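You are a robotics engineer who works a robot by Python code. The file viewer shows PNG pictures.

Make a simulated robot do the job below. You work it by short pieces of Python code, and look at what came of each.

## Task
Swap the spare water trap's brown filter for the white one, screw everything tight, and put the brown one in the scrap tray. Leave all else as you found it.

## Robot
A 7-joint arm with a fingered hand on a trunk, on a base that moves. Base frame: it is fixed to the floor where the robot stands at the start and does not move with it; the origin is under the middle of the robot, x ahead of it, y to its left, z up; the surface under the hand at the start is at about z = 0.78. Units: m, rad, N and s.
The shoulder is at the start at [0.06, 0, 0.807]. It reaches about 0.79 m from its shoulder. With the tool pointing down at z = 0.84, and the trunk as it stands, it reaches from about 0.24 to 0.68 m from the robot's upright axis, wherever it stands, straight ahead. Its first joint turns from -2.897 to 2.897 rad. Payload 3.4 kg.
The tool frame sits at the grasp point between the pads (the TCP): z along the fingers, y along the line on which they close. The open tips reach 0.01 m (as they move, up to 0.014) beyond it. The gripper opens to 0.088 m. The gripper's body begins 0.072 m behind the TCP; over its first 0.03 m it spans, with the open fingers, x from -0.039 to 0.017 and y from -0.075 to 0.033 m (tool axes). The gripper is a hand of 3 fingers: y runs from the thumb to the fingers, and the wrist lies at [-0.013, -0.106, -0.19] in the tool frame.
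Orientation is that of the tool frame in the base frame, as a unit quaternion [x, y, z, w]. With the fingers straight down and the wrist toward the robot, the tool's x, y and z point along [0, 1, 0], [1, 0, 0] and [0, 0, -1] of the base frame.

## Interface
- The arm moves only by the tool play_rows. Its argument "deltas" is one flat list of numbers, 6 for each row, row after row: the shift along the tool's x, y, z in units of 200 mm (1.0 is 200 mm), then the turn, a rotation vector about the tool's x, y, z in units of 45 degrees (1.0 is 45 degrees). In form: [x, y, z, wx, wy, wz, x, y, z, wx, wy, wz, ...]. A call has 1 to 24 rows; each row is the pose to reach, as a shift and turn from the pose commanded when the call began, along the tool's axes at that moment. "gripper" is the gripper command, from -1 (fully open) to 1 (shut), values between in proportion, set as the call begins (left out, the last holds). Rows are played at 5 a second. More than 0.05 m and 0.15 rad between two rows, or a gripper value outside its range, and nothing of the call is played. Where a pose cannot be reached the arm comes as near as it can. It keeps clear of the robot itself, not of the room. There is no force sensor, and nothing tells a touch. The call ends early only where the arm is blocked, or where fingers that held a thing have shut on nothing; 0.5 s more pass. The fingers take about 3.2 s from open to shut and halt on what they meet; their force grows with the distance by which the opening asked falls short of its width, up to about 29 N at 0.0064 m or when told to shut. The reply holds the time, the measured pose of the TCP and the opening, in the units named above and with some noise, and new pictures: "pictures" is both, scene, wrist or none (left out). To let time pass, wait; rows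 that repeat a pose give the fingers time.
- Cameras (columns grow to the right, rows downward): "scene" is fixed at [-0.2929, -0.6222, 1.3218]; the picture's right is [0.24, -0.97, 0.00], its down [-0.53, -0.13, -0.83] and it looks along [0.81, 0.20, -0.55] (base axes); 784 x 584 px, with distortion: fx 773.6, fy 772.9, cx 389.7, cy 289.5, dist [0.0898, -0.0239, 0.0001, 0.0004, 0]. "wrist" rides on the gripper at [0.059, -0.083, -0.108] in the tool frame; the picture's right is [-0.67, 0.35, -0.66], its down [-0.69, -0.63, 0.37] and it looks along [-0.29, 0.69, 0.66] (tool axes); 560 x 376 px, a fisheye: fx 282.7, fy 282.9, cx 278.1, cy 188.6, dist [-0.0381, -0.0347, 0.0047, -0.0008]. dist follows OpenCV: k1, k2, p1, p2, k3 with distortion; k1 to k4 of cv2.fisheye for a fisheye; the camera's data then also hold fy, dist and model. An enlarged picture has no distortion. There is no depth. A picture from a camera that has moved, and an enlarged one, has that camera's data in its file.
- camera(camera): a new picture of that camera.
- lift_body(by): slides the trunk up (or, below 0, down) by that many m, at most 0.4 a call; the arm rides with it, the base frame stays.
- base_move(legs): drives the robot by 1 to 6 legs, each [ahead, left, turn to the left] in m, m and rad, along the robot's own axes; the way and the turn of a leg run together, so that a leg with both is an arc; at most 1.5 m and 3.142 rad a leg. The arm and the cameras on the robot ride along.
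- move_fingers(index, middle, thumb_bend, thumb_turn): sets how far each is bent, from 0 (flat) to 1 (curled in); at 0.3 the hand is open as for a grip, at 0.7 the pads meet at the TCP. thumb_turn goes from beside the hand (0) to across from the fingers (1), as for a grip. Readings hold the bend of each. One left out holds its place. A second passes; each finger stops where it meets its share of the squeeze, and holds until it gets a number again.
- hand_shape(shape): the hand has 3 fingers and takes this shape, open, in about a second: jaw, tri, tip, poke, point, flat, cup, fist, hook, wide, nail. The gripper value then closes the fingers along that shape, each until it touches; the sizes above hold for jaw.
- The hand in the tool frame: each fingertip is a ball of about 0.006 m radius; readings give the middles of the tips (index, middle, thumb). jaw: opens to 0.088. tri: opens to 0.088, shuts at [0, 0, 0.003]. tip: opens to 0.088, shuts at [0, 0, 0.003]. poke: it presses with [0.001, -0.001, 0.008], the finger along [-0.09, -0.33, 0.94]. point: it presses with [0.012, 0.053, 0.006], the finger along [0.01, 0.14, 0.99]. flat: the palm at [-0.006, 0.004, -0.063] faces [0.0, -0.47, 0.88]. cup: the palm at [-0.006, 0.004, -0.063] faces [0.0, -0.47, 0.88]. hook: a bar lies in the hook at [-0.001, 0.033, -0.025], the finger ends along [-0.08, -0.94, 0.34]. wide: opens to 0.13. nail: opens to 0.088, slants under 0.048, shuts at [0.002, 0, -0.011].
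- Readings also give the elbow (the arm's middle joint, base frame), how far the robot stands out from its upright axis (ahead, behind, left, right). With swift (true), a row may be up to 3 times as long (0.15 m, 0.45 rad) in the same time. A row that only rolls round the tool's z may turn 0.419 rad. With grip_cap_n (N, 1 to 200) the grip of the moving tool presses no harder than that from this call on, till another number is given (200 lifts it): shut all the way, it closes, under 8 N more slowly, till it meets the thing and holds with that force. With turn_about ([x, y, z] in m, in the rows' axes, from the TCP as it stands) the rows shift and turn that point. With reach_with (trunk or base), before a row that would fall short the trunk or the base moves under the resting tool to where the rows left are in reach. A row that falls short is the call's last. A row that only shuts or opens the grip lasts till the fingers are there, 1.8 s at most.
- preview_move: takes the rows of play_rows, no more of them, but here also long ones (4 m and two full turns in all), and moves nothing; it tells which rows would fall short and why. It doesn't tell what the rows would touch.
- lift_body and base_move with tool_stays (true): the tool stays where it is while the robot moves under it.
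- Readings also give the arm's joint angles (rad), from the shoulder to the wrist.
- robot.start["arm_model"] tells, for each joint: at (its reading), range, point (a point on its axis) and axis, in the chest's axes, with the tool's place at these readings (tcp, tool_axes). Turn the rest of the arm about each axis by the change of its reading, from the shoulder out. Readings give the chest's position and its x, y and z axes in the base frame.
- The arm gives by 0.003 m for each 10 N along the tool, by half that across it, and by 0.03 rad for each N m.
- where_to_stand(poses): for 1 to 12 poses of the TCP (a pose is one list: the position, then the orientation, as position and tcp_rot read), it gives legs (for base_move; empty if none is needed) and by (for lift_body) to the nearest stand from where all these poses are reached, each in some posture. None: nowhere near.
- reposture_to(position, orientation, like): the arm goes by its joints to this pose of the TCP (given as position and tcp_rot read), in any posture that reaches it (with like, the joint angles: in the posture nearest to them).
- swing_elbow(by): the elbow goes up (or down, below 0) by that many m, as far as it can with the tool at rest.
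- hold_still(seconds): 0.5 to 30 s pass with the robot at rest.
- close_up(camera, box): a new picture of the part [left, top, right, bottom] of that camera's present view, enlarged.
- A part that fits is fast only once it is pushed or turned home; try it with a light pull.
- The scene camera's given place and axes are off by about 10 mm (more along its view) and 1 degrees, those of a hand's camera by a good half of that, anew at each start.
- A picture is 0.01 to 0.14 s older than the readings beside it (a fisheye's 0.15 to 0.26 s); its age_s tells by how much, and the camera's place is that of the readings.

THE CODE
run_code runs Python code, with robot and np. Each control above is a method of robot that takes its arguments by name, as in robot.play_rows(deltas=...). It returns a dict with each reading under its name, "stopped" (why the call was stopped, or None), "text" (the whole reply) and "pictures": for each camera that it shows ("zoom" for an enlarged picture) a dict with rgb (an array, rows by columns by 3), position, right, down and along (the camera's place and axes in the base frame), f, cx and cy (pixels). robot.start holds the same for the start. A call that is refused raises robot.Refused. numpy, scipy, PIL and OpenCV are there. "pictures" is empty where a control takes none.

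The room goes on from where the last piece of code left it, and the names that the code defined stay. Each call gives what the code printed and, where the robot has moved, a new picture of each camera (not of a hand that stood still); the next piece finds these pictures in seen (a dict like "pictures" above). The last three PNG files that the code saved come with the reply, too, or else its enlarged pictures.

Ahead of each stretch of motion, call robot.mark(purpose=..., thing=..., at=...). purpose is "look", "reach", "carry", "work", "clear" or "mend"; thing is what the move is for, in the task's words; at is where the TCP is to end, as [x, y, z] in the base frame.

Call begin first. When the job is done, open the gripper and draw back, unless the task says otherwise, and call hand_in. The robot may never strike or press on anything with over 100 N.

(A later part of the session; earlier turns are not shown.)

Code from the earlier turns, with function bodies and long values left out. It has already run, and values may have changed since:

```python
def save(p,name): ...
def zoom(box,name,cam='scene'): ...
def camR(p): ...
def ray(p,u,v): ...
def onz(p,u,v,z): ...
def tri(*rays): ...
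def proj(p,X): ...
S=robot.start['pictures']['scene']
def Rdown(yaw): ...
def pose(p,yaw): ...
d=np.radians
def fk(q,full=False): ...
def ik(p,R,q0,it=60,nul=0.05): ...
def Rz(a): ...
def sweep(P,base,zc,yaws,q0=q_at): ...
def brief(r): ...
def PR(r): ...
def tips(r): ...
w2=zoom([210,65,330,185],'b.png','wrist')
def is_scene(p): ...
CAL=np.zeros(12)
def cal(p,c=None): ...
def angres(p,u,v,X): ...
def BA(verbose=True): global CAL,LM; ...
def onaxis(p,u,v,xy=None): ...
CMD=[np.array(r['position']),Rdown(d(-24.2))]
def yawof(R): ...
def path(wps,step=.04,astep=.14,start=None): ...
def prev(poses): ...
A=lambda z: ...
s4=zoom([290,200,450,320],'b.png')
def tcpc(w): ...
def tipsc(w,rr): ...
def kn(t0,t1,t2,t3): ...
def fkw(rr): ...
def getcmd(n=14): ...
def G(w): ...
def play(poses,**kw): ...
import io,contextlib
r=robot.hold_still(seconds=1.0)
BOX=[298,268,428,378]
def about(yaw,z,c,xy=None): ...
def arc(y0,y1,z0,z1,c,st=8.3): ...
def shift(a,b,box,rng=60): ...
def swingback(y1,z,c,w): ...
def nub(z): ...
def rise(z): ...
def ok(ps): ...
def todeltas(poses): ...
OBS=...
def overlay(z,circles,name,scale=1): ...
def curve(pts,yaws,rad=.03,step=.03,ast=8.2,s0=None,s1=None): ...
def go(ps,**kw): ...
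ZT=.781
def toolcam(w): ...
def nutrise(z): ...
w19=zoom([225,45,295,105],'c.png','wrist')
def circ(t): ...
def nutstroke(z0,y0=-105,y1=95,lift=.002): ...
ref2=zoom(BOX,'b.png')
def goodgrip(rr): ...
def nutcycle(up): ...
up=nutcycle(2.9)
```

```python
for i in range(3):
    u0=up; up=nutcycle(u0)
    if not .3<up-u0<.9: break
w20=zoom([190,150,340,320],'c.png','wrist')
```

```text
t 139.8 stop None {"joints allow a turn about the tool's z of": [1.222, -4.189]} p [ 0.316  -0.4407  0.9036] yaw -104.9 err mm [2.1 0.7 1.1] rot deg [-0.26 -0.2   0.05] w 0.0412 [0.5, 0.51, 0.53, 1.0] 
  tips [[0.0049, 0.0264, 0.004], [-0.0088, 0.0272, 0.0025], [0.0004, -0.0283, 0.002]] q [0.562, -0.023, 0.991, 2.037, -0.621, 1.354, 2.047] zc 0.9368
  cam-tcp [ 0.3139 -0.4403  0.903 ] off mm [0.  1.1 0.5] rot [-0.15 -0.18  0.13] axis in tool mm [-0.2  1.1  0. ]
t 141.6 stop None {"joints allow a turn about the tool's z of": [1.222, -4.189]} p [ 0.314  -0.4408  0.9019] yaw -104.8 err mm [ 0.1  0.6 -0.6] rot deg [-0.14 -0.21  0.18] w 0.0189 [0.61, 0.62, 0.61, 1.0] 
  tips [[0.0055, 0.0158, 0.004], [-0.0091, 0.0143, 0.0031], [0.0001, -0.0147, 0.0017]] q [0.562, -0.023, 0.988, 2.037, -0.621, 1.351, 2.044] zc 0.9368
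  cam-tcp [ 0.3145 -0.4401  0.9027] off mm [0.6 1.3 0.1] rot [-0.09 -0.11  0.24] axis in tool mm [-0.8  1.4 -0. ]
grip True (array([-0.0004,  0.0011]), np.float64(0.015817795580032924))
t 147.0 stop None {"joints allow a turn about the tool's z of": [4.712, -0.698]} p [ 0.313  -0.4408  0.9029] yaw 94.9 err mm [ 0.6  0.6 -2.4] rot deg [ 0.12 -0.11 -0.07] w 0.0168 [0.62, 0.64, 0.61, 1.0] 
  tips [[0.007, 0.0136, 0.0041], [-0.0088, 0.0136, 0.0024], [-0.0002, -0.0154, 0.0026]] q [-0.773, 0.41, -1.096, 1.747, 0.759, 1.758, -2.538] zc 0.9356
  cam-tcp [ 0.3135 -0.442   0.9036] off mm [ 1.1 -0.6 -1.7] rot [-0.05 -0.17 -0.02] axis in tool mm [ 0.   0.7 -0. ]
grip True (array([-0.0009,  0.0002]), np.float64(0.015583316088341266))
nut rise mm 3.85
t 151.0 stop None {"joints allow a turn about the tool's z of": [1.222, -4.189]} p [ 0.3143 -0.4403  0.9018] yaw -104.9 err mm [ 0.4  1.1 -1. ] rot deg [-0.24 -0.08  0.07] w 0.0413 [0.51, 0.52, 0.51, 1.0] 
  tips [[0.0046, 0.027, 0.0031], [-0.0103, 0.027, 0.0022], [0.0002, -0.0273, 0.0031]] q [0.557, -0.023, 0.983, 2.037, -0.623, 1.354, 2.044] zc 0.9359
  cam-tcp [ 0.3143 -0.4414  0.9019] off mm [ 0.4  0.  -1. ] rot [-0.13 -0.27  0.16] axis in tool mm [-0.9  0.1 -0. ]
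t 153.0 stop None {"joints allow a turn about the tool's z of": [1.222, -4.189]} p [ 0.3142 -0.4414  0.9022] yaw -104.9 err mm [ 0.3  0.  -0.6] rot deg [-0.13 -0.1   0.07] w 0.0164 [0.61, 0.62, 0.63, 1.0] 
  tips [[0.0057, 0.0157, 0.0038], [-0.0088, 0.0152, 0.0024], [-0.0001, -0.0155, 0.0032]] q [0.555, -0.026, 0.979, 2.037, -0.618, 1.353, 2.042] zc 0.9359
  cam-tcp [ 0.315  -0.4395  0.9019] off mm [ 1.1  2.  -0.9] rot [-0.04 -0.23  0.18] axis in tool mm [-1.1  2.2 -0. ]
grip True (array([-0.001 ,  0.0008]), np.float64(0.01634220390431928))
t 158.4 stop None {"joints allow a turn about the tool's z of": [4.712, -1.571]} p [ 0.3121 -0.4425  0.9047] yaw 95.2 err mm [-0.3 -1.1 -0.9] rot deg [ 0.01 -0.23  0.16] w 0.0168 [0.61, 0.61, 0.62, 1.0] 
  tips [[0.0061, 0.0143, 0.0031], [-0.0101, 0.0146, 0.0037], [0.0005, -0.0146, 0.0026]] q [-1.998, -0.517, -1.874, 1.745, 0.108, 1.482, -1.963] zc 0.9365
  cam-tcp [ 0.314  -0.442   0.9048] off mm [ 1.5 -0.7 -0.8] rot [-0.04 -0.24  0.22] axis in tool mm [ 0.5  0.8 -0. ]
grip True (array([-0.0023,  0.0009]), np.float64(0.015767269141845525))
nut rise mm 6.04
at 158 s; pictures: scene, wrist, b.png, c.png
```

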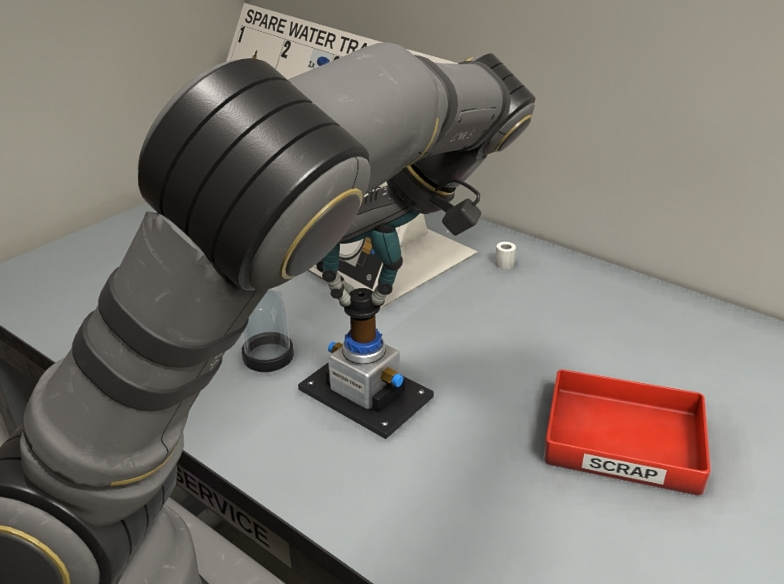

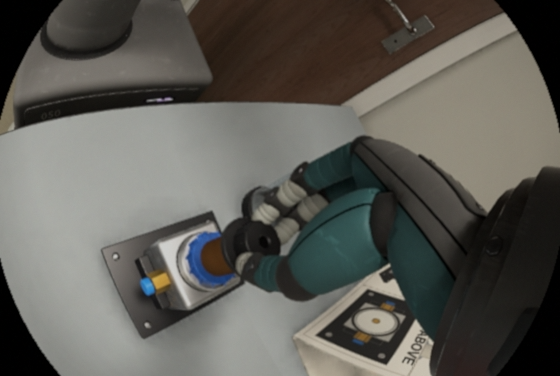

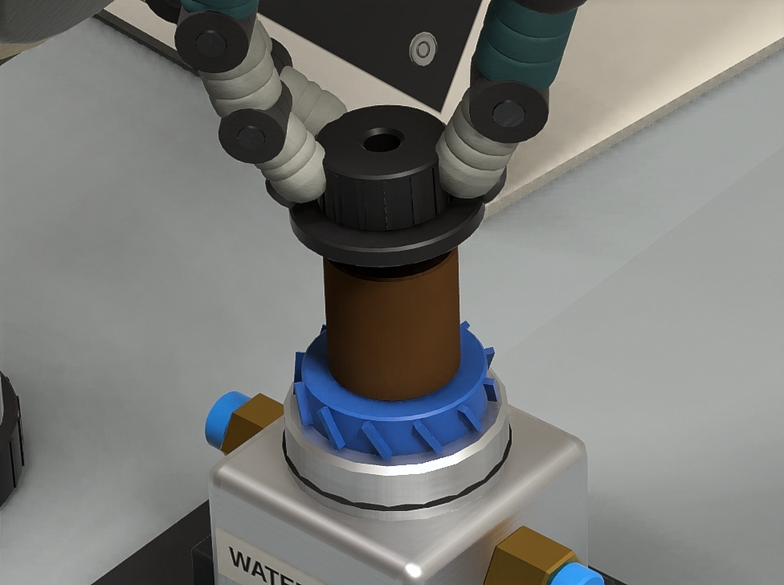

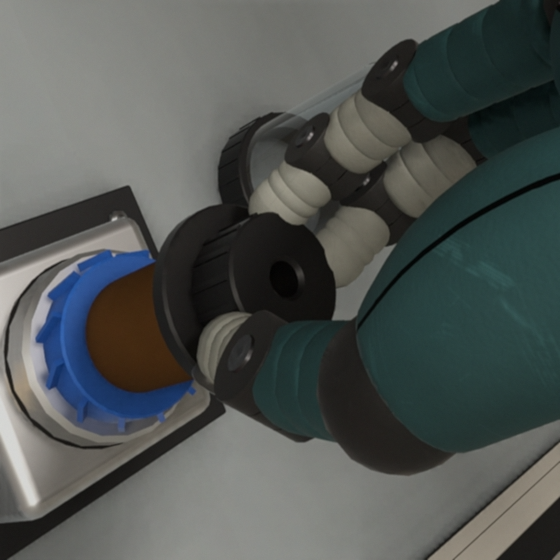

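```python
nut_free=dict(cmd=(CMD[0].copy(),95),s=ref2,w=w20)
p0=CMD[0].copy(); NUT=np.array([.30,-.565])
ps=curve([[p0[0],p0[1],.942],np.r_[NUT,.925],np.r_[NUT,.7948]],[92,10,-20],rad=.018,step=.035,s0=.006,s1=.005)
print(np.array([np.r_[p,yawof(R)] for p,R in ps]))
robot.mark(purpose='carry',thing="the black nut, set aside on the bench",at=[.30,-.565,.795])
go(ps)
s8=zoom([420,340,550,450],'a.png');w21=zoom([190,150,340,320],'c.png','wrist');refs=zoom(BOX,'b.png')
```

```text
[[  0.3124  -0.4414   0.9127  94.4199]
 [  0.3124  -0.4414   0.9226  93.6025]
 [  0.3121  -0.4448   0.9359  90.2048]
 [  0.3109  -0.4562   0.9398  82.1726]
 [  0.3097  -0.4683   0.9383  74.1405]
 [  0.3085  -0.4804   0.9366  66.1083]
 [  0.3073  -0.4925   0.935   58.0762]
 [  0.3061  -0.5046   0.9333  50.044 ]
 [  0.3048  -0.5167   0.9316  42.0119]
 [  0.3036  -0.5289   0.93    33.9797]
 [  0.3024  -0.541    0.9283  25.9475]
 [  0.3012  -0.5529   0.9261  17.9154]
 [  0.3002  -0.5626   0.918    9.8832]
 [  0.3     -0.565    0.8899   1.9172]
 [  0.3     -0.565    0.8586  -5.3106]
 [  0.3     -0.565    0.836  -10.5106]
 [  0.3     -0.565    0.82   -14.2013]
 [  0.3     -0.565    0.8086 -16.8207]
 [  0.3     -0.565    0.8005 -18.6801]
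 [  0.3     -0.565    0.7948 -20.    ]]
t 162.8 stop None {"joints allow a turn about the tool's z of": [0.175, -3.491]} p [ 0.301  -0.5659  0.7947] yaw -20.0 err mm [ 1.  -0.9 -0.1] rot deg [-0.15 -0.38  0.05] w 0.0175 [0.62, 0.62, 0.62, 1.0] 
  tips [[0.0061, 0.0143, 0.0031], [-0.0089, 0.0161, 0.0031], [0.001, -0.0152, 0.0025]] q [-1.529, -0.171, -1.88, 2.363, 0.73, 0.183, -1.164] zc 0.9361
  cam-tcp [ 0.3015 -0.564   0.7956] off mm [1.5 1.  0.8] rot [-0.16 -0.24  0.21] axis in tool mm [119.5 -30.4  -0.3]
at 163 s; pictures: scene, wrist, a.png, c.png, b.png
```

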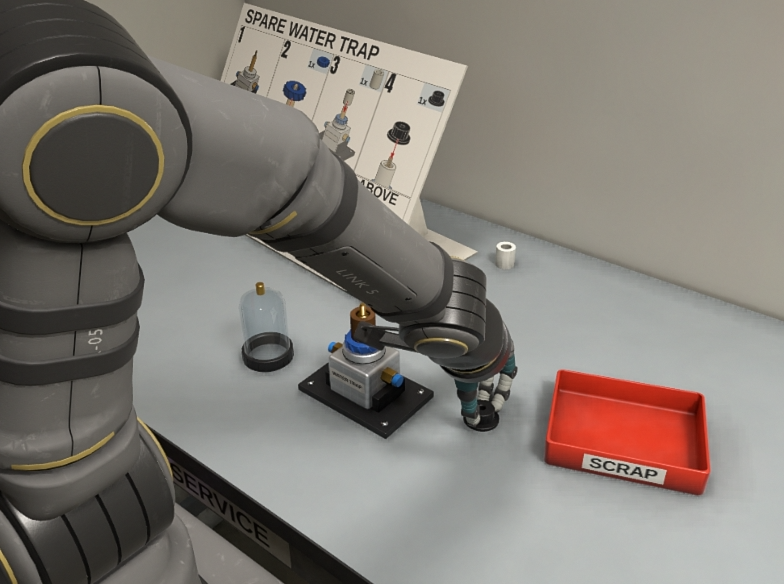

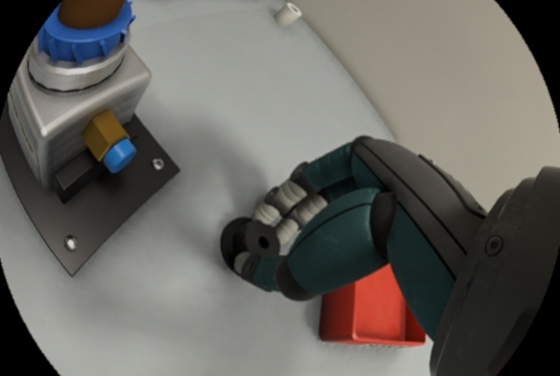

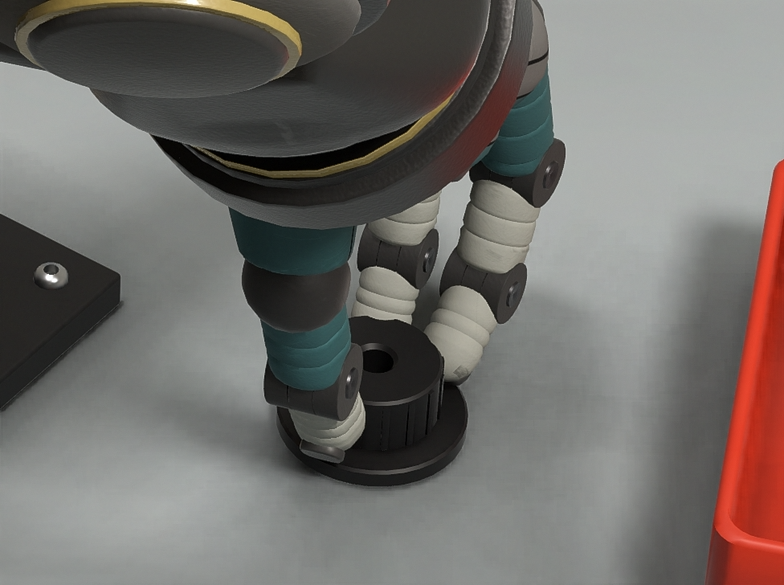

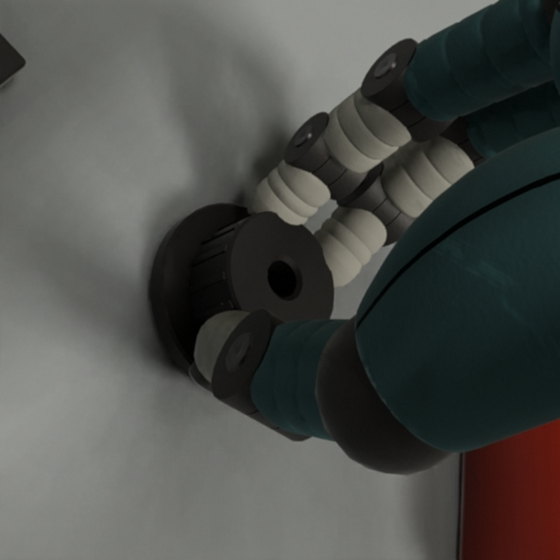

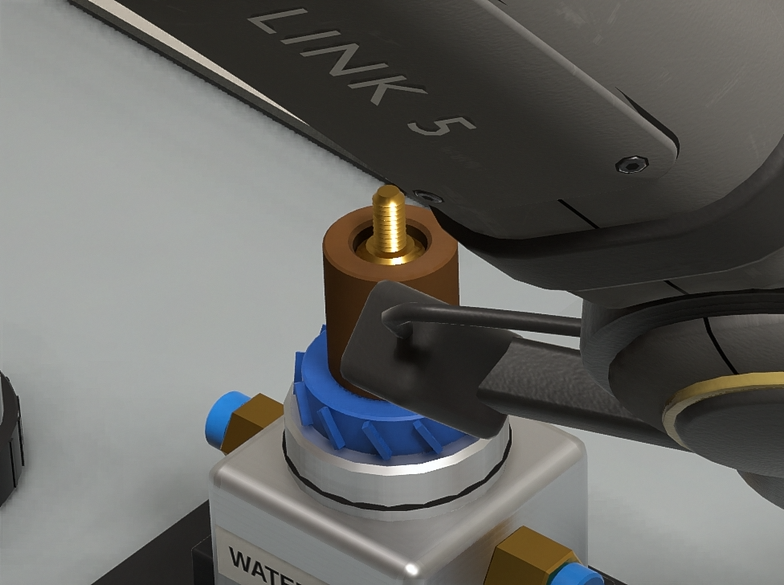

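```python
print(tri(ray(cal(s8),375,358),ray(cal(w21),284,277)), onz(cal(s8),375,358,ZT+.0152))
print('stud top',onaxis(refs,388,191),'stem top',onaxis(refs,390,249),'filter top',onaxis(refs,390,240))
w22=zoom([260,0,320,45],'c.png','wrist')
overlay(refs,[(A(.885),.0127),(A(.885),.007),(A(.883),.006),(A(.896),.002)],'a.png',1.6)
```

```text
(array([ 0.3031, -0.5643,  0.797 ]), [np.float64(0.00039423599156745867), np.float64(0.0003942359915675338)]) [ 0.3045 -0.5644  0.7962]
stud top [ 0.3134 -0.4411  0.8955] stem top [ 0.3134 -0.4411  0.8825] filter top [ 0.3134 -0.4412  0.8846]
at 163 s; pictures: c.png, a.png
```

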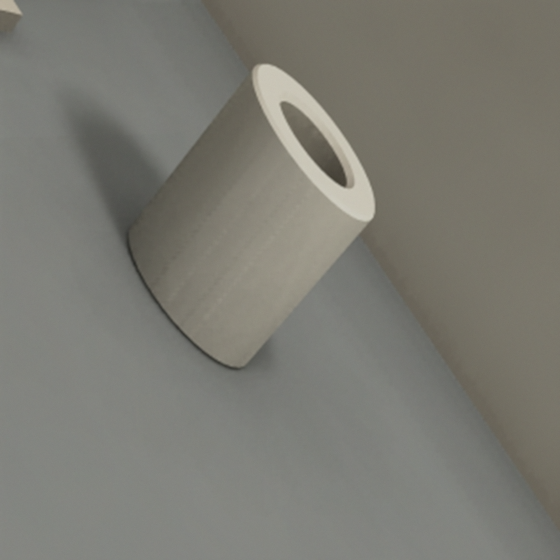

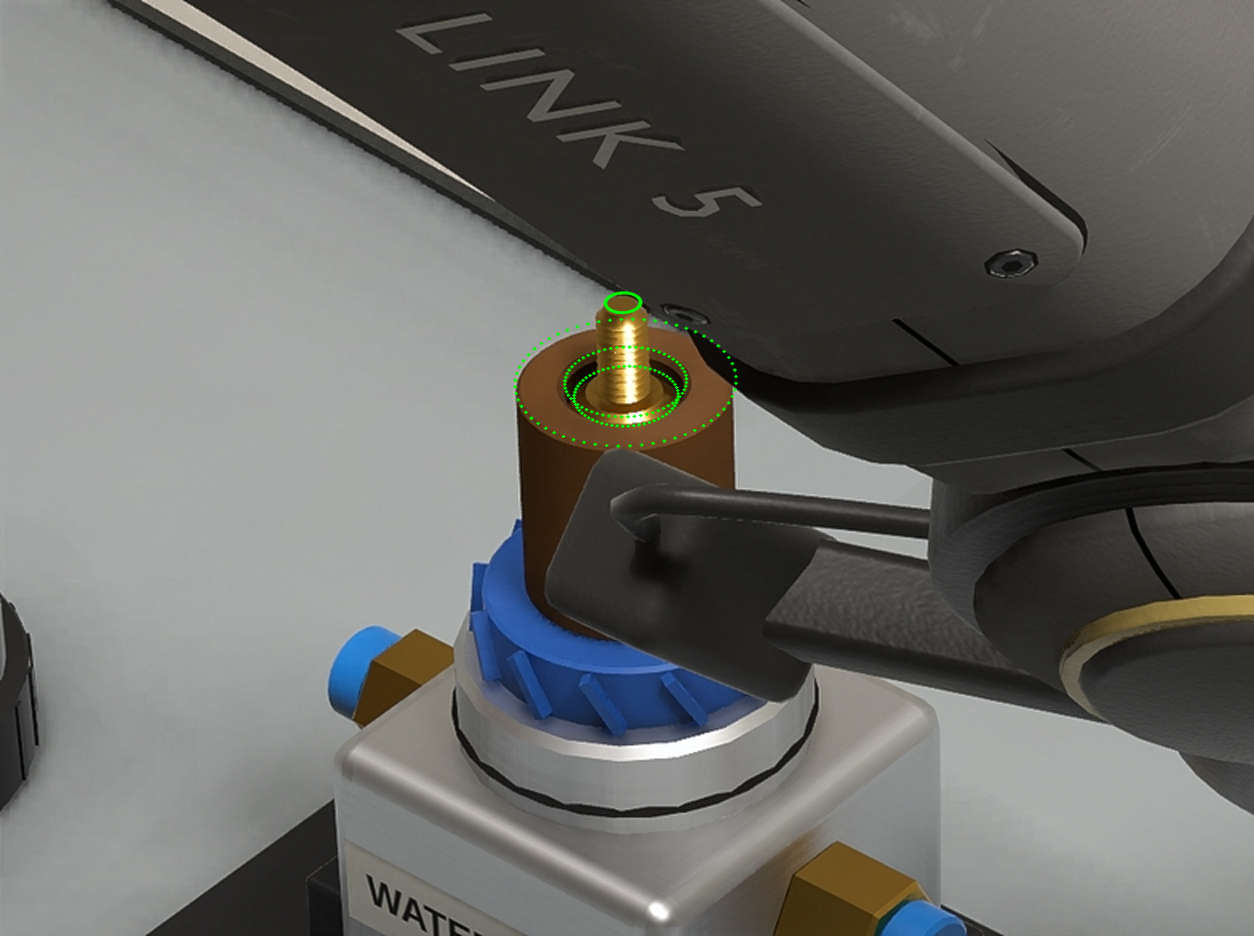

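```python
nut_down=(CMD[0].copy(),-20)
robot.mark(purpose='clear',thing="the black nut",at=[.30,-.565,.92])
play([tuple(CMD)],gripper=G(.046))
p0=CMD[0].copy(); pf=about(-55,.879,[-.001,0])[0]-[.0004,.0004,0]
robot.mark(purpose='reach',thing="the brown filter",at=list(map(float,pf)))
ps=curve([[p0[0],p0[1],.925],[pf[0],pf[1],.935],pf],[-20,-52,-55],rad=.03,step=.04,s0=.015,s1=.005)
print(len(ps)); go(ps)
s8=zoom([420,340,550,450],'a.png');w23=zoom([190,150,340,320],'c.png','wrist');refs=zoom(BOX,'b.png')
```

```text
t 164.4 stop None {"joints allow a turn about the tool's z of": [0.175, -3.491]} p [ 0.3003 -0.5647  0.7937] yaw -19.9 err mm [ 0.3  0.3 -1.1] rot deg [-0.22 -0.29  0.05] w 0.0453 [0.49, 0.49, 0.49, 1.0] 
  tips [[0.0057, 0.0281, 0.0033], [-0.0092, 0.029, 0.0031], [0.0001, -0.0305, 0.0028]] q [-1.531, -0.171, -1.881, 2.365, 0.73, 0.183, -1.166] zc 0.9359
  cam-tcp [ 0.3012 -0.5645  0.7936] off mm [ 1.2  0.5 -1.2] rot [-0.02 -0.22  0.09] axis in tool mm [120.  -30.5  -0. ]
13
t 167.4 stop None {"joints allow a turn about the tool's z of": [2.967, -0.175]} p [ 0.3147 -0.441   0.8792] yaw -55.0 err mm [0.9 0.1 0.2] rot deg [-0.33 -0.1   0.02] w 0.0452 [0.49, 0.49, 0.49, 1.0] 
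  tips [[0.0057, 0.0281, 0.0033], [-0.0092, 0.029, 0.0031], [-0.0002, -0.0288, 0.0037]] q [-1.852, 1.239, -2.04, 2.4, 1.082, 0.974, -0.129] zc 0.9356
  cam-tcp [ 0.3152 -0.4394  0.879 ] off mm [1.4 1.8 0. ] rot [-0.17 -0.03  0.06] axis in tool mm [-2.6  0.6  0. ]
at 167 s; pictures: scene, wrist, a.png, c.png, b.png
```

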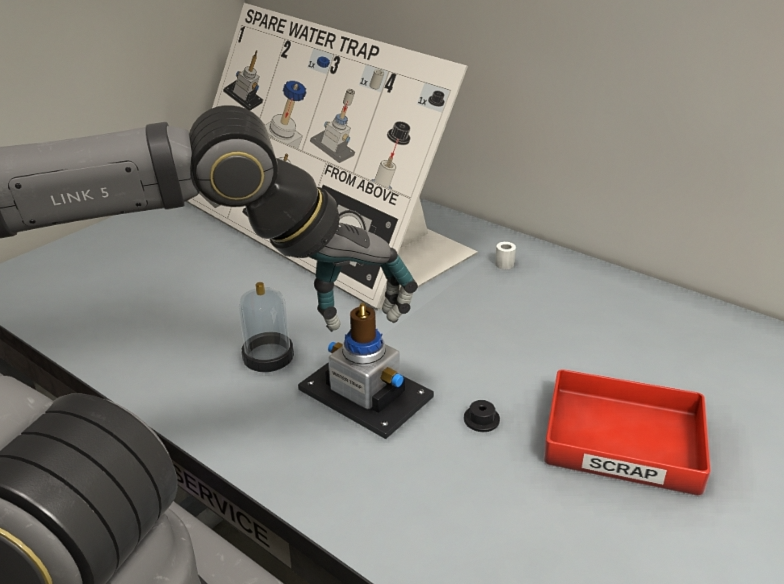

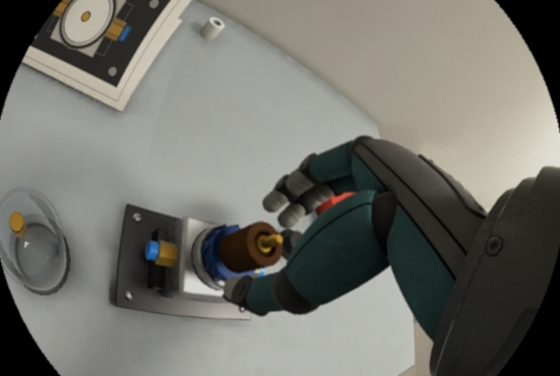

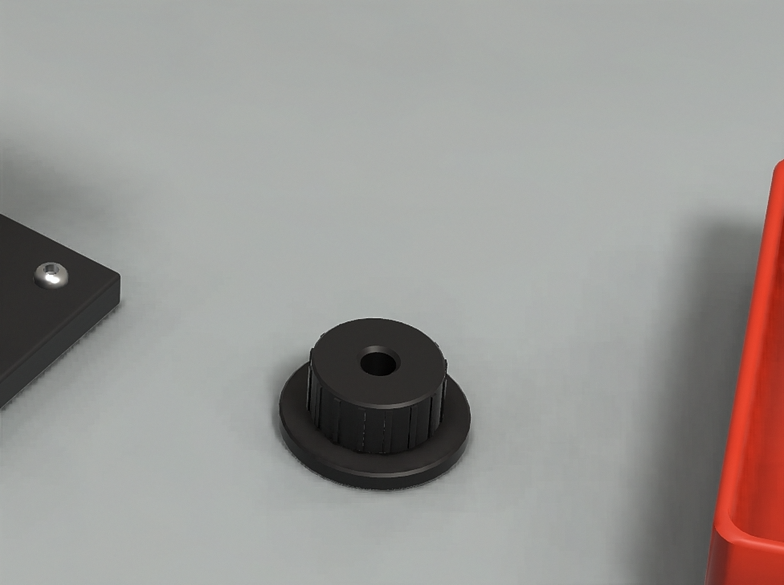

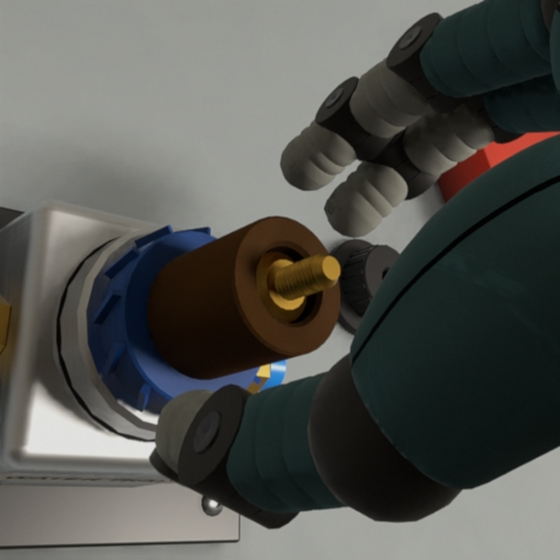

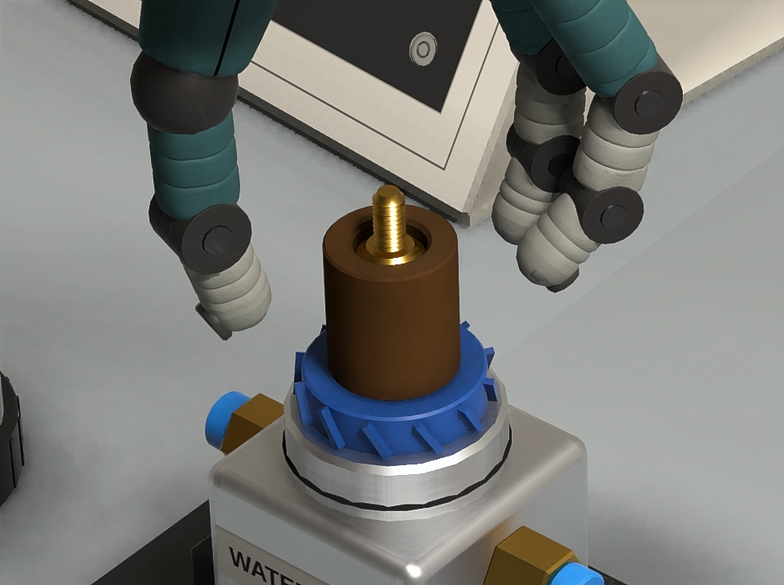

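```python
NUT=onz(cal(s8),379,360,ZT+.0155)[:2];print(NUT)
w24=zoom([185,5,245,55],'a.png','wrist')
for a,b_ in [((158,50),(559,372)),((103,282),(547,441)),((449,270),(705,395))]: print(tri(ray(cal(w2),*a),ray(cal(S),*b_)), onz(cal(S),*b_,.812))
print(onz(cal(S),708,472,.812),onz(cal(S),547,462,ZT))
play([tuple(CMD)],gripper=1,grip_cap_n=10); goodgrip(r); print(r['elbow'])
w25=zoom([190,150,340,320],'c.png','wrist');refb=zoom(BOX,'b.png')
```

```text
[ 0.3038 -0.5652]
(array([ 0.3568, -0.6343,  0.8139]), [np.float64(0.0004753873376640671), np.float64(0.0004753873376641246)]) [ 0.3585 -0.6345  0.812 ]
(array([ 0.2553, -0.6302,  0.813 ]), [np.float64(0.00023039268641213937), np.float64(0.0002303926864121473)]) [ 0.256  -0.6302  0.812 ]
(array([ 0.3631, -0.7738,  0.8079]), [np.float64(0.0006792695955409613), np.float64(0.000679269595541081)]) [ 0.3569 -0.7725  0.812 ]
[ 0.2524 -0.7662  0.812 ] [ 0.261  -0.6328  0.781 ]
t 169.1 stop None {"joints allow a turn about the tool's z of": [2.967, -0.175]} p [ 0.3148 -0.4409  0.879 ] yaw -54.8 err mm [1.  0.2 0. ] rot deg [-0.36  0.01  0.17] w 0.0187 [0.63, 0.62, 0.61, 1.0] 
  tips [[0.0044, 0.0137, 0.003], [-0.0111, 0.015, 0.0029], [-0.0009, -0.0163, 0.0018]] q [-1.854, 1.239, -2.04, 2.4, 1.082, 0.974, -0.129] zc 0.9356
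  cam-tcp [ 0.3152 -0.4393  0.8787] off mm [ 1.4  1.8 -0.3] rot [-0.18 -0.01  0.09] axis in tool mm [-2.6  0.6  0. ]
grip True (array([-0.0046, -0.0002]), np.float64(0.01652869869322912))
[0.0695, -0.1027, 1.037]
at 169 s; pictures: scene, wrist, a.png, c.png, b.png
```

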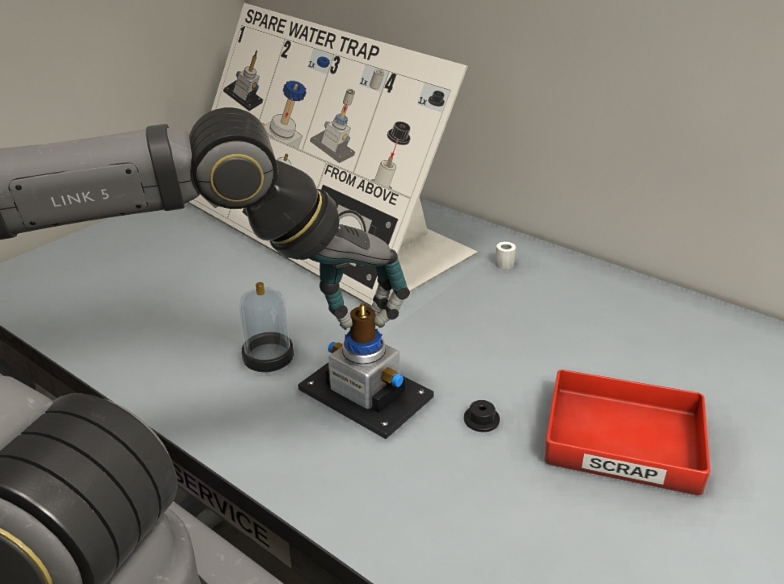

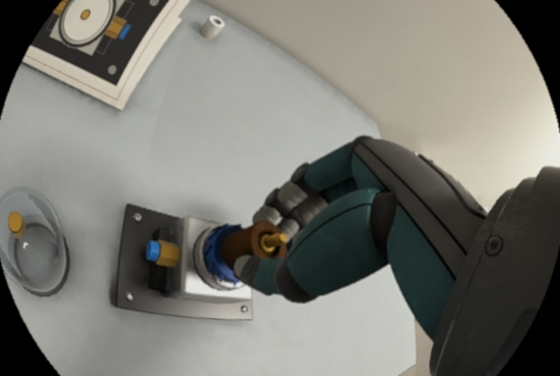

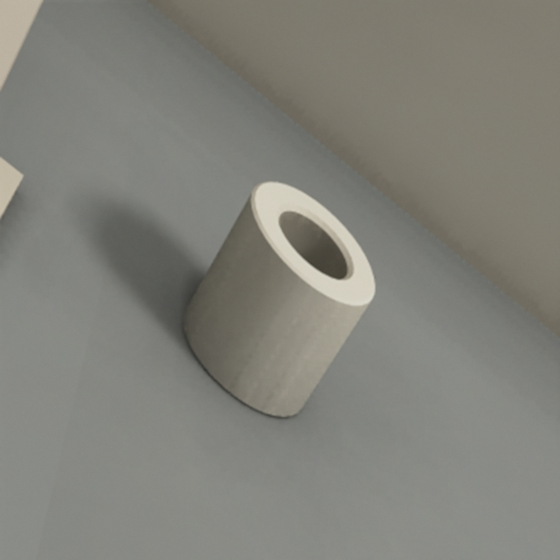

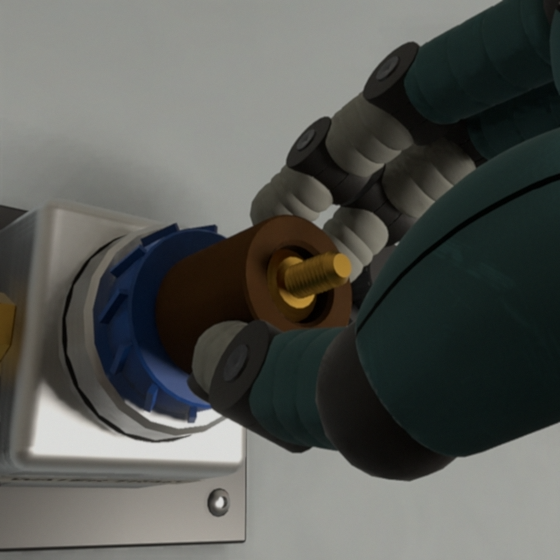

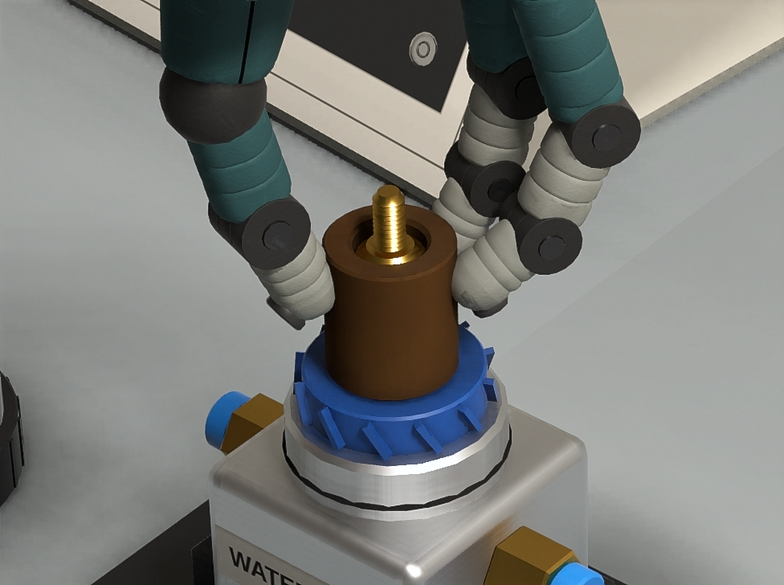

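```python
brown_pose=(CMD[0].copy(),-55)
p0=CMD[0].copy(); TRAY=np.array([.306,-.698])
robot.mark(purpose='carry',thing="the brown filter, to the scrap tray",at=[.306,-.698,.806])
go(curve([p0+[0,0,.053]],[-55],step=.015,s0=.006))
w26=zoom([190,150,340,320],'c.png','wrist');refb2=zoom(BOX,'b.png')
```

```text
t 170.6 stop None {"joints allow a turn about the tool's z of": [2.618, -0.175]} p [ 0.3142 -0.4406  0.9318] yaw -55.0 err mm [ 0.4  0.5 -0.2] rot deg [-0.25  0.04  0.02] w 0.0191 [0.63, 0.63, 0.61, 1.0] 
  tips [[0.0041, 0.0137, 0.0026], [-0.01, 0.0145, 0.0034], [-0.0009, -0.0163, 0.0018]] q [-1.822, 1.21, -2.18, 2.285, 0.962, 1.098, -0.113] zc 0.9356
  cam-tcp [ 0.3141 -0.4398  0.932 ] off mm [ 0.3  1.4 -0. ] rot [-0.16  0.01  0.2 ] axis in tool mm [-1.5  0.8  0. ]
at 171 s; pictures: scene, wrist, c.png, b.png
```

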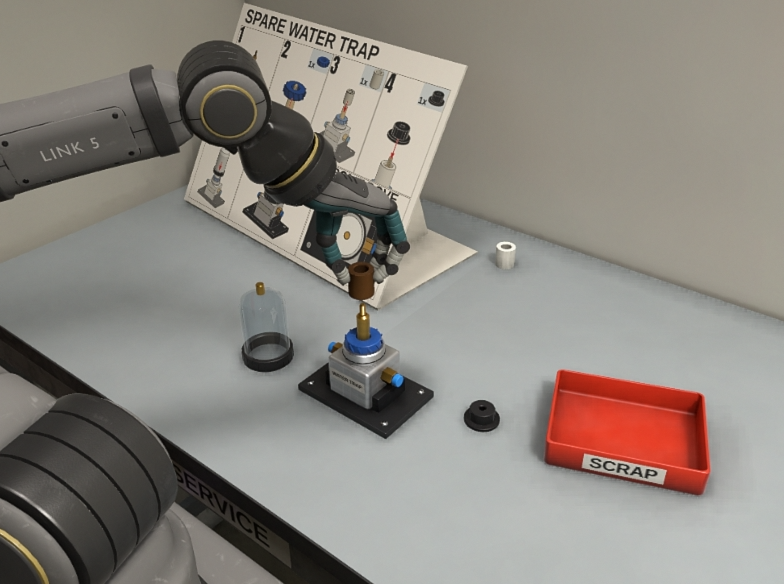

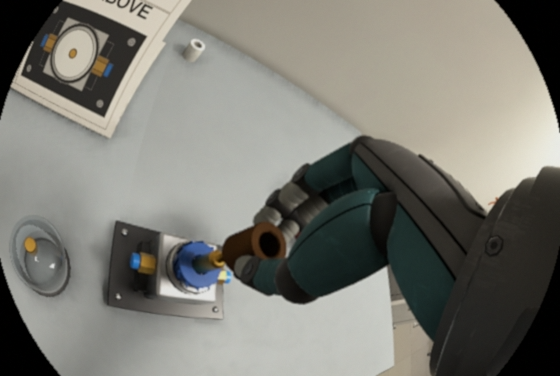

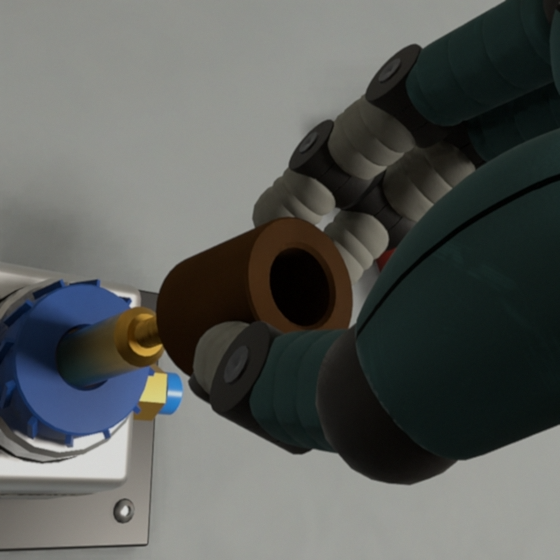

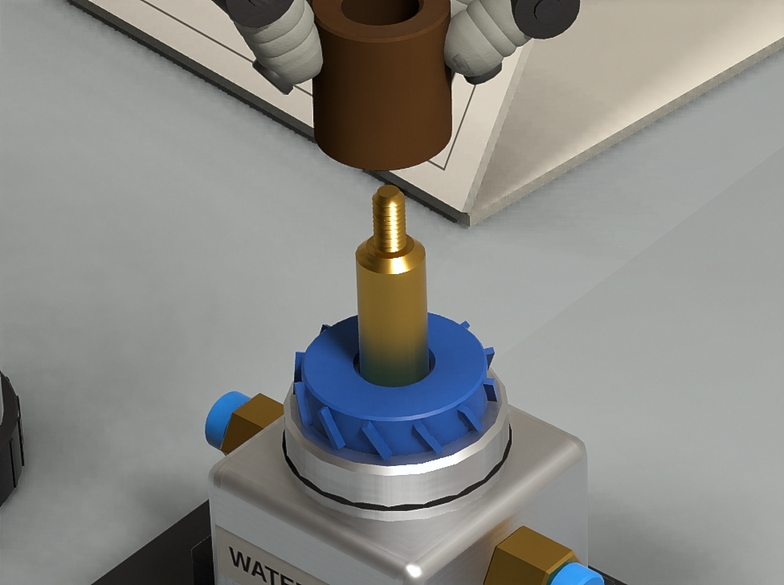

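```python
refb3=robot.close_up(camera='scene',box=[298,240,428,350])['pictures']['zoom']
OBS+=[('white',w19,313,267),('foot',w19,72,177),('white',w24,313,243),('foot',w24,24,176)]
CAL_old=CAL.copy()
with contextlib.redirect_stdout(io.StringIO()): BA()
print(LM['white'],LM['foot'],LM['nut'],CAL-CAL_old,proj(cal(w22),LM['white']))
ps=curve([np.r_[TRAY,.89],np.r_[TRAY,.8058]],[-52,-50],rad=.04,step=.04,s0=.02,s1=.006)
print(len(ps)); go(ps); print(r['elbow'])
s9=zoom([540,350,720,500],'a.png');w27=zoom([150,130,360,340],'c.png','wrist')
```

```text
[ 0.6048 -0.5514  0.8085] [ 0.6245 -0.5124  0.7842] [ 0.3133 -0.4412  0.8999] [-0.     -0.0012 -0.0001 -0.0019  0.      0.0015  0.0001 -0.     -0.0001 -0.0007 -0.0008 -0.0003] [[304.5824 129.3032]]
12
t 173.4 stop None {"joints allow a turn about the tool's z of": [2.443, -2.443]} p [ 0.3052 -0.6982  0.8074] yaw -50.1 err mm [-0.8 -0.2  1.6] rot deg [ 0.    0.   -0.12] w 0.0183 [0.64, 0.63, 0.61, 1.0] 
  tips [[0.0041, 0.0137, 0.0026], [-0.01, 0.0145, 0.0034], [-0.0008, -0.0168, 0.003]] q [-0.527, 0.628, -1.192, 1.997, 1.368, 0.539, -1.056] zc 0.936
  cam-tcp [ 0.3055 -0.6967  0.807 ] off mm [-0.5  1.3  1.2] rot [ 0.08  0.14 -0.06] axis in tool mm [ 170.  -190.8    0.3]
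[0.17, -0.3534, 1.1379]
at 173 s; pictures: scene, wrist, a.png, c.png
```

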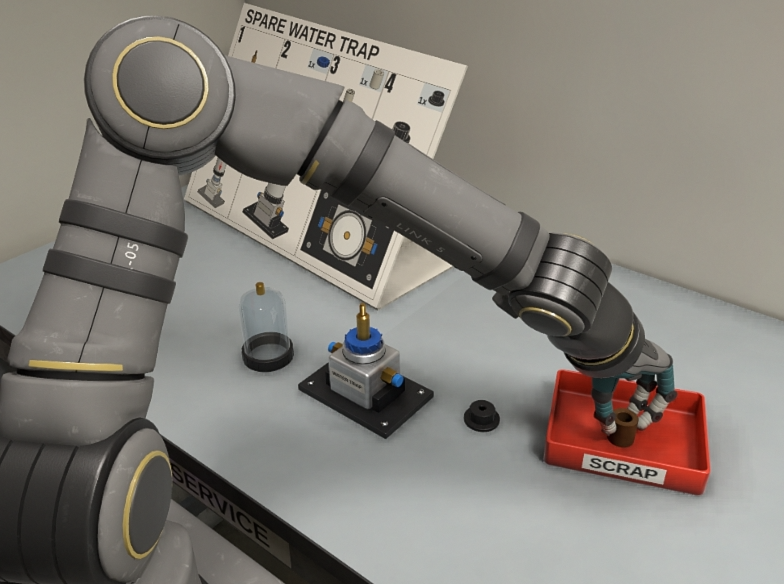

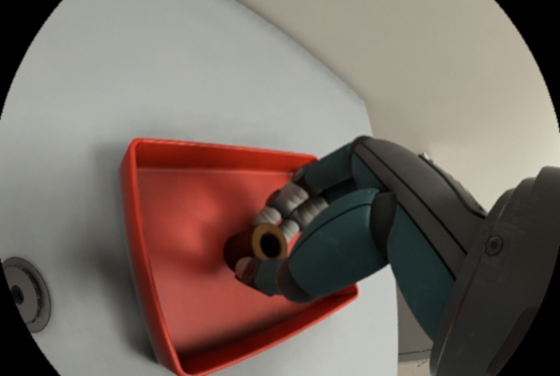

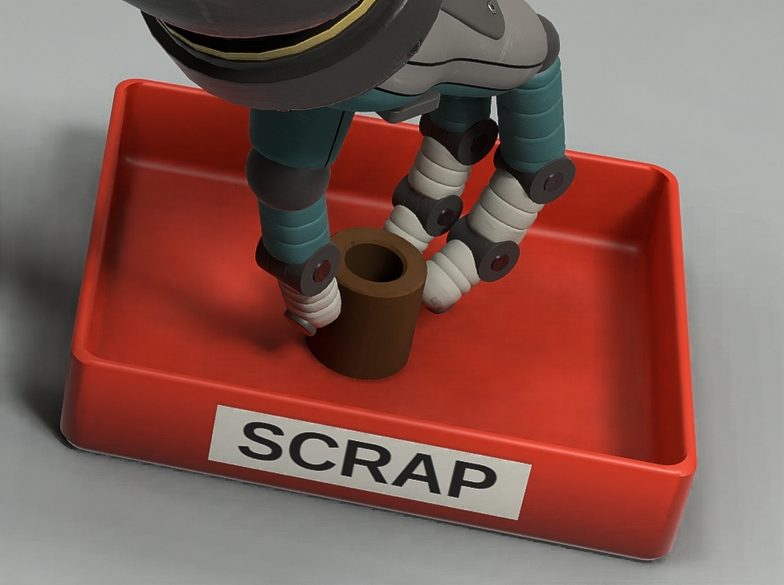

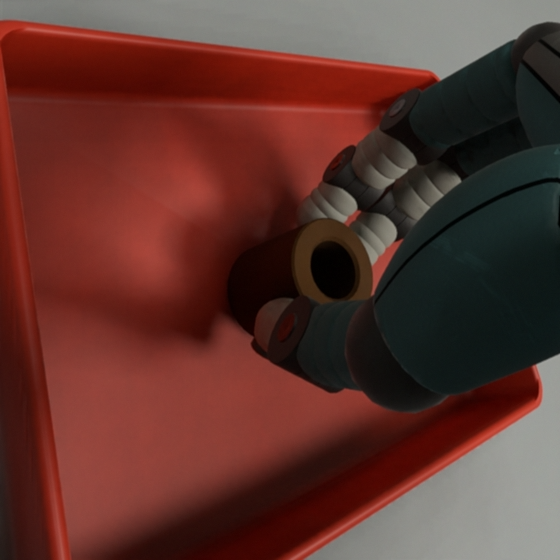

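```python
robot.mark(purpose='clear',thing="the brown filter",at=[.306,-.698,.86])
play([tuple(CMD)],gripper=G(.05))
WH=LM['white'][:2].copy(); p0=CMD[0].copy()
pw=about(8,.803,[-.0015,0],WH)[0]-[.0003,.0005,0]
print(onz(cal(s4),675,165,.785))
ps=curve([[p0[0],p0[1],.87],[.50,-.612,.865],pw+[0,0,.032]],[-42,6,8],rad=.04,step=.04,s0=.015,s1=.015)
print(len(ps)); prev(ps+[(pw,Rdown(d(8)))])
```

```text
t 175.0 stop None {"joints allow a turn about the tool's z of": [2.443, -2.443]} p [ 0.3061 -0.697   0.8061] yaw -50.1 err mm [0.1 1.  0.3] rot deg [ 0.07  0.15 -0.12] w 0.0495 [0.48, 0.47, 0.47, 1.0] 
  tips [[0.0041, 0.0312, 0.0023], [-0.0091, 0.0319, 0.0037], [0.0006, -0.0316, 0.0031]] q [-0.525, 0.628, -1.189, 1.998, 1.37, 0.539, -1.061] zc 0.9359
  cam-tcp [ 0.3059 -0.6968  0.8057] off mm [-0.1  1.2 -0.1] rot [0.07 0.2  0.02] axis in tool mm [ 170.1 -190.8    0.3]
[ 0.6562 -0.4373  0.785 ]
13
every row is in reach
fingertips at the last pose, as now bent (base frame): [[0.635, -0.541, 0.801], [0.637, -0.555, 0.801], [0.574, -0.555, 0.801]]
at 175 s; pictures: scene, wrist
```

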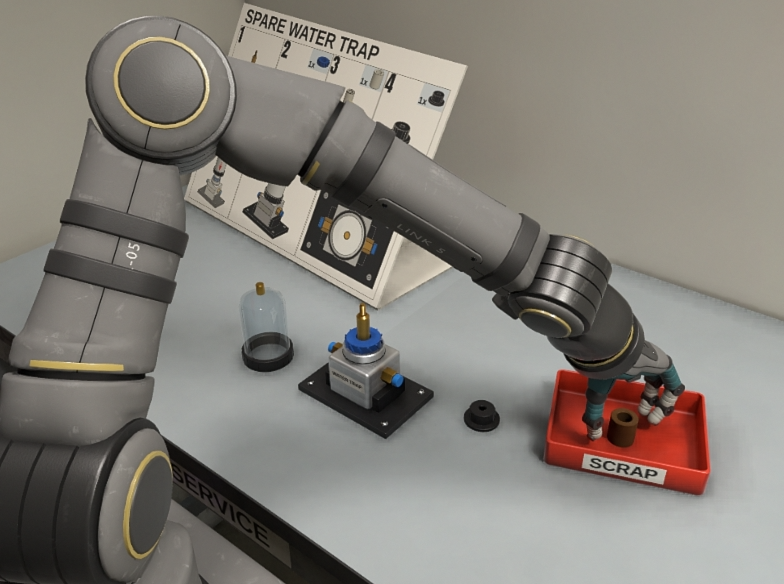

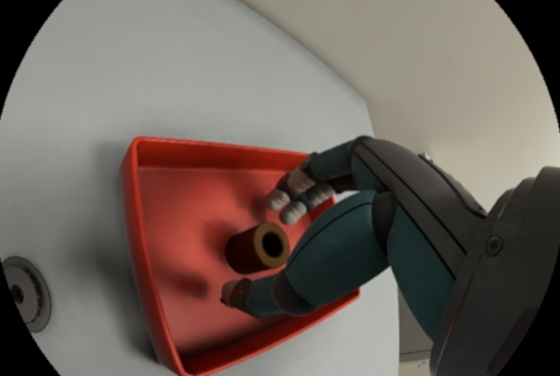

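```python
robot.mark(purpose='reach',thing="the white filter",at=list(map(float,pw)))
go(ps); print(r['elbow'])
s10=zoom([440,190,570,290],'a.png');w28=zoom([150,150,340,340],'c.png','wrist')
overlay(w28,[(np.r_[WH,.8085],.0127),(np.r_[WH,.781],.0127)],'c.png',1.5)
```

```text
t 179.0 stop None {"joints allow a turn about the tool's z of": [1.396, -0.175]} p [ 0.6051 -0.5513  0.8372] yaw 7.9 err mm [ 0.8 -0.9  2.2] rot deg [-0.16 -0.01 -0.13] w 0.0496 [0.48, 0.47, 0.47, 1.0] 
  tips [[0.0041, 0.0312, 0.0023], [-0.0091, 0.0319, 0.0037], [0.0006, -0.0316, 0.0031]] q [-0.251, 1.134, -0.81, 0.7, 1.232, 1.066, -0.953] zc 0.9361
  cam-tcp [ 0.6062 -0.5504  0.8367] off mm [ 1.9 -0.   1.7] rot [-0.1  -0.06  0.04] axis in tool mm [ 149.  -274.6   -0.5]
[0.2433, -0.4096, 1.0271]
at 179 s; pictures: scene, wrist, a.png, c.png
```

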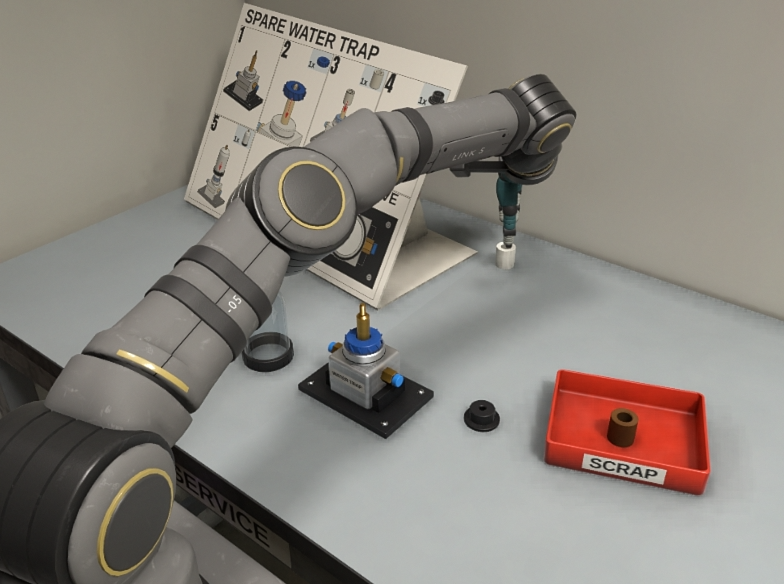

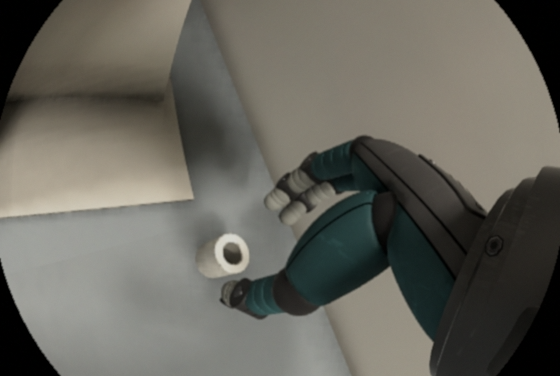

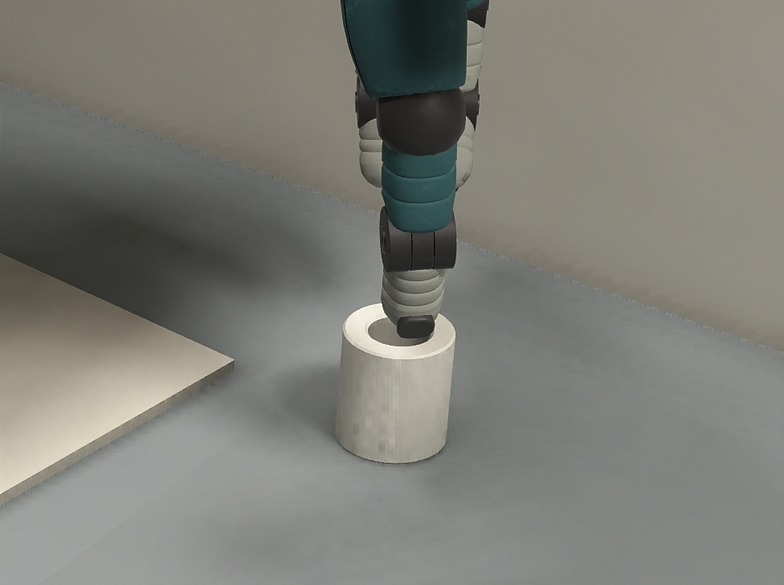

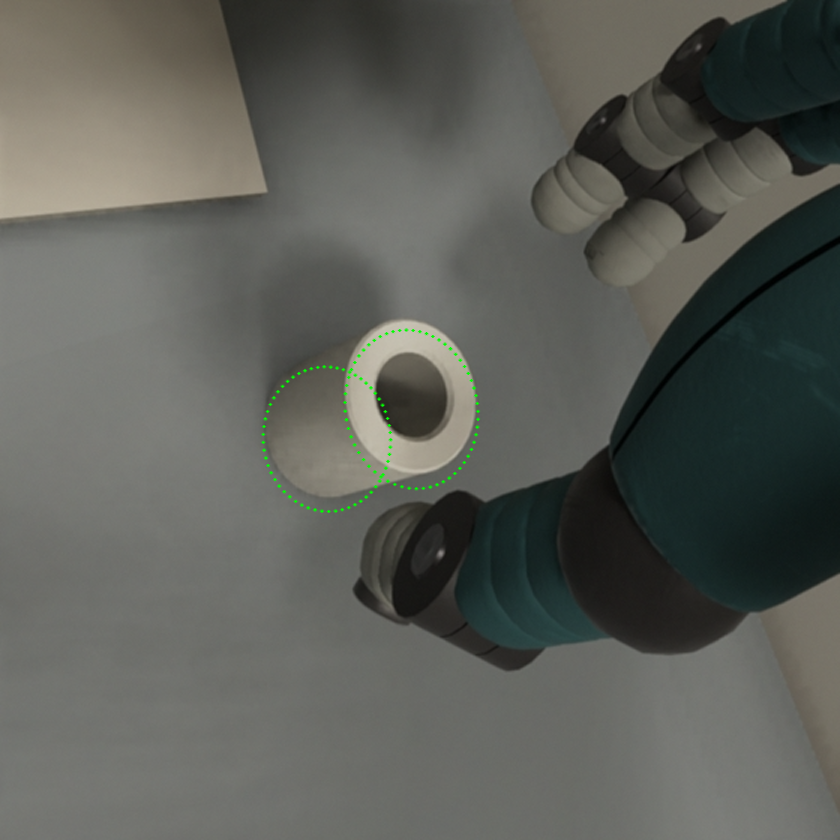

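```python
print(onz(toolcam(w28),412/1.5,396/1.5,.0285))
pw2=pw+Rdown(d(8))@np.array([.0016,.0005,0])-[0,0,.0005]
go(curve([pw2],[8],step=.014,s1=.005),gripper=G(.044))
s10=zoom([440,190,570,290],'a.png');w29=zoom([190,150,340,320],'c.png','wrist')
```

```text
[ 0.0004 -0.0002  0.0285]
t 180.5 stop None {"joints allow a turn about the tool's z of": [1.396, -0.175]} p [ 0.6042 -0.5486  0.8042] yaw 7.9 err mm [-0.4  0.1  1.7] rot deg [-0.16 -0.01 -0.13] w 0.0444 [0.5, 0.5, 0.5, 1.0] 
  tips [[0.0054, 0.0282, 0.0025], [-0.0088, 0.0277, 0.0027], [0.0004, -0.0292, 0.0026]] q [-0.293, 1.162, -0.829, 0.789, 1.306, 1.011, -1.031] zc 0.9376
  cam-tcp [ 0.6053 -0.5486  0.8043] off mm [0.7 0.2 1.8] rot [-0.11  0.02 -0.05] axis in tool mm [ 146.6 -274.2   -0.1]
at 180 s; pictures: scene, wrist, a.png, c.png
```

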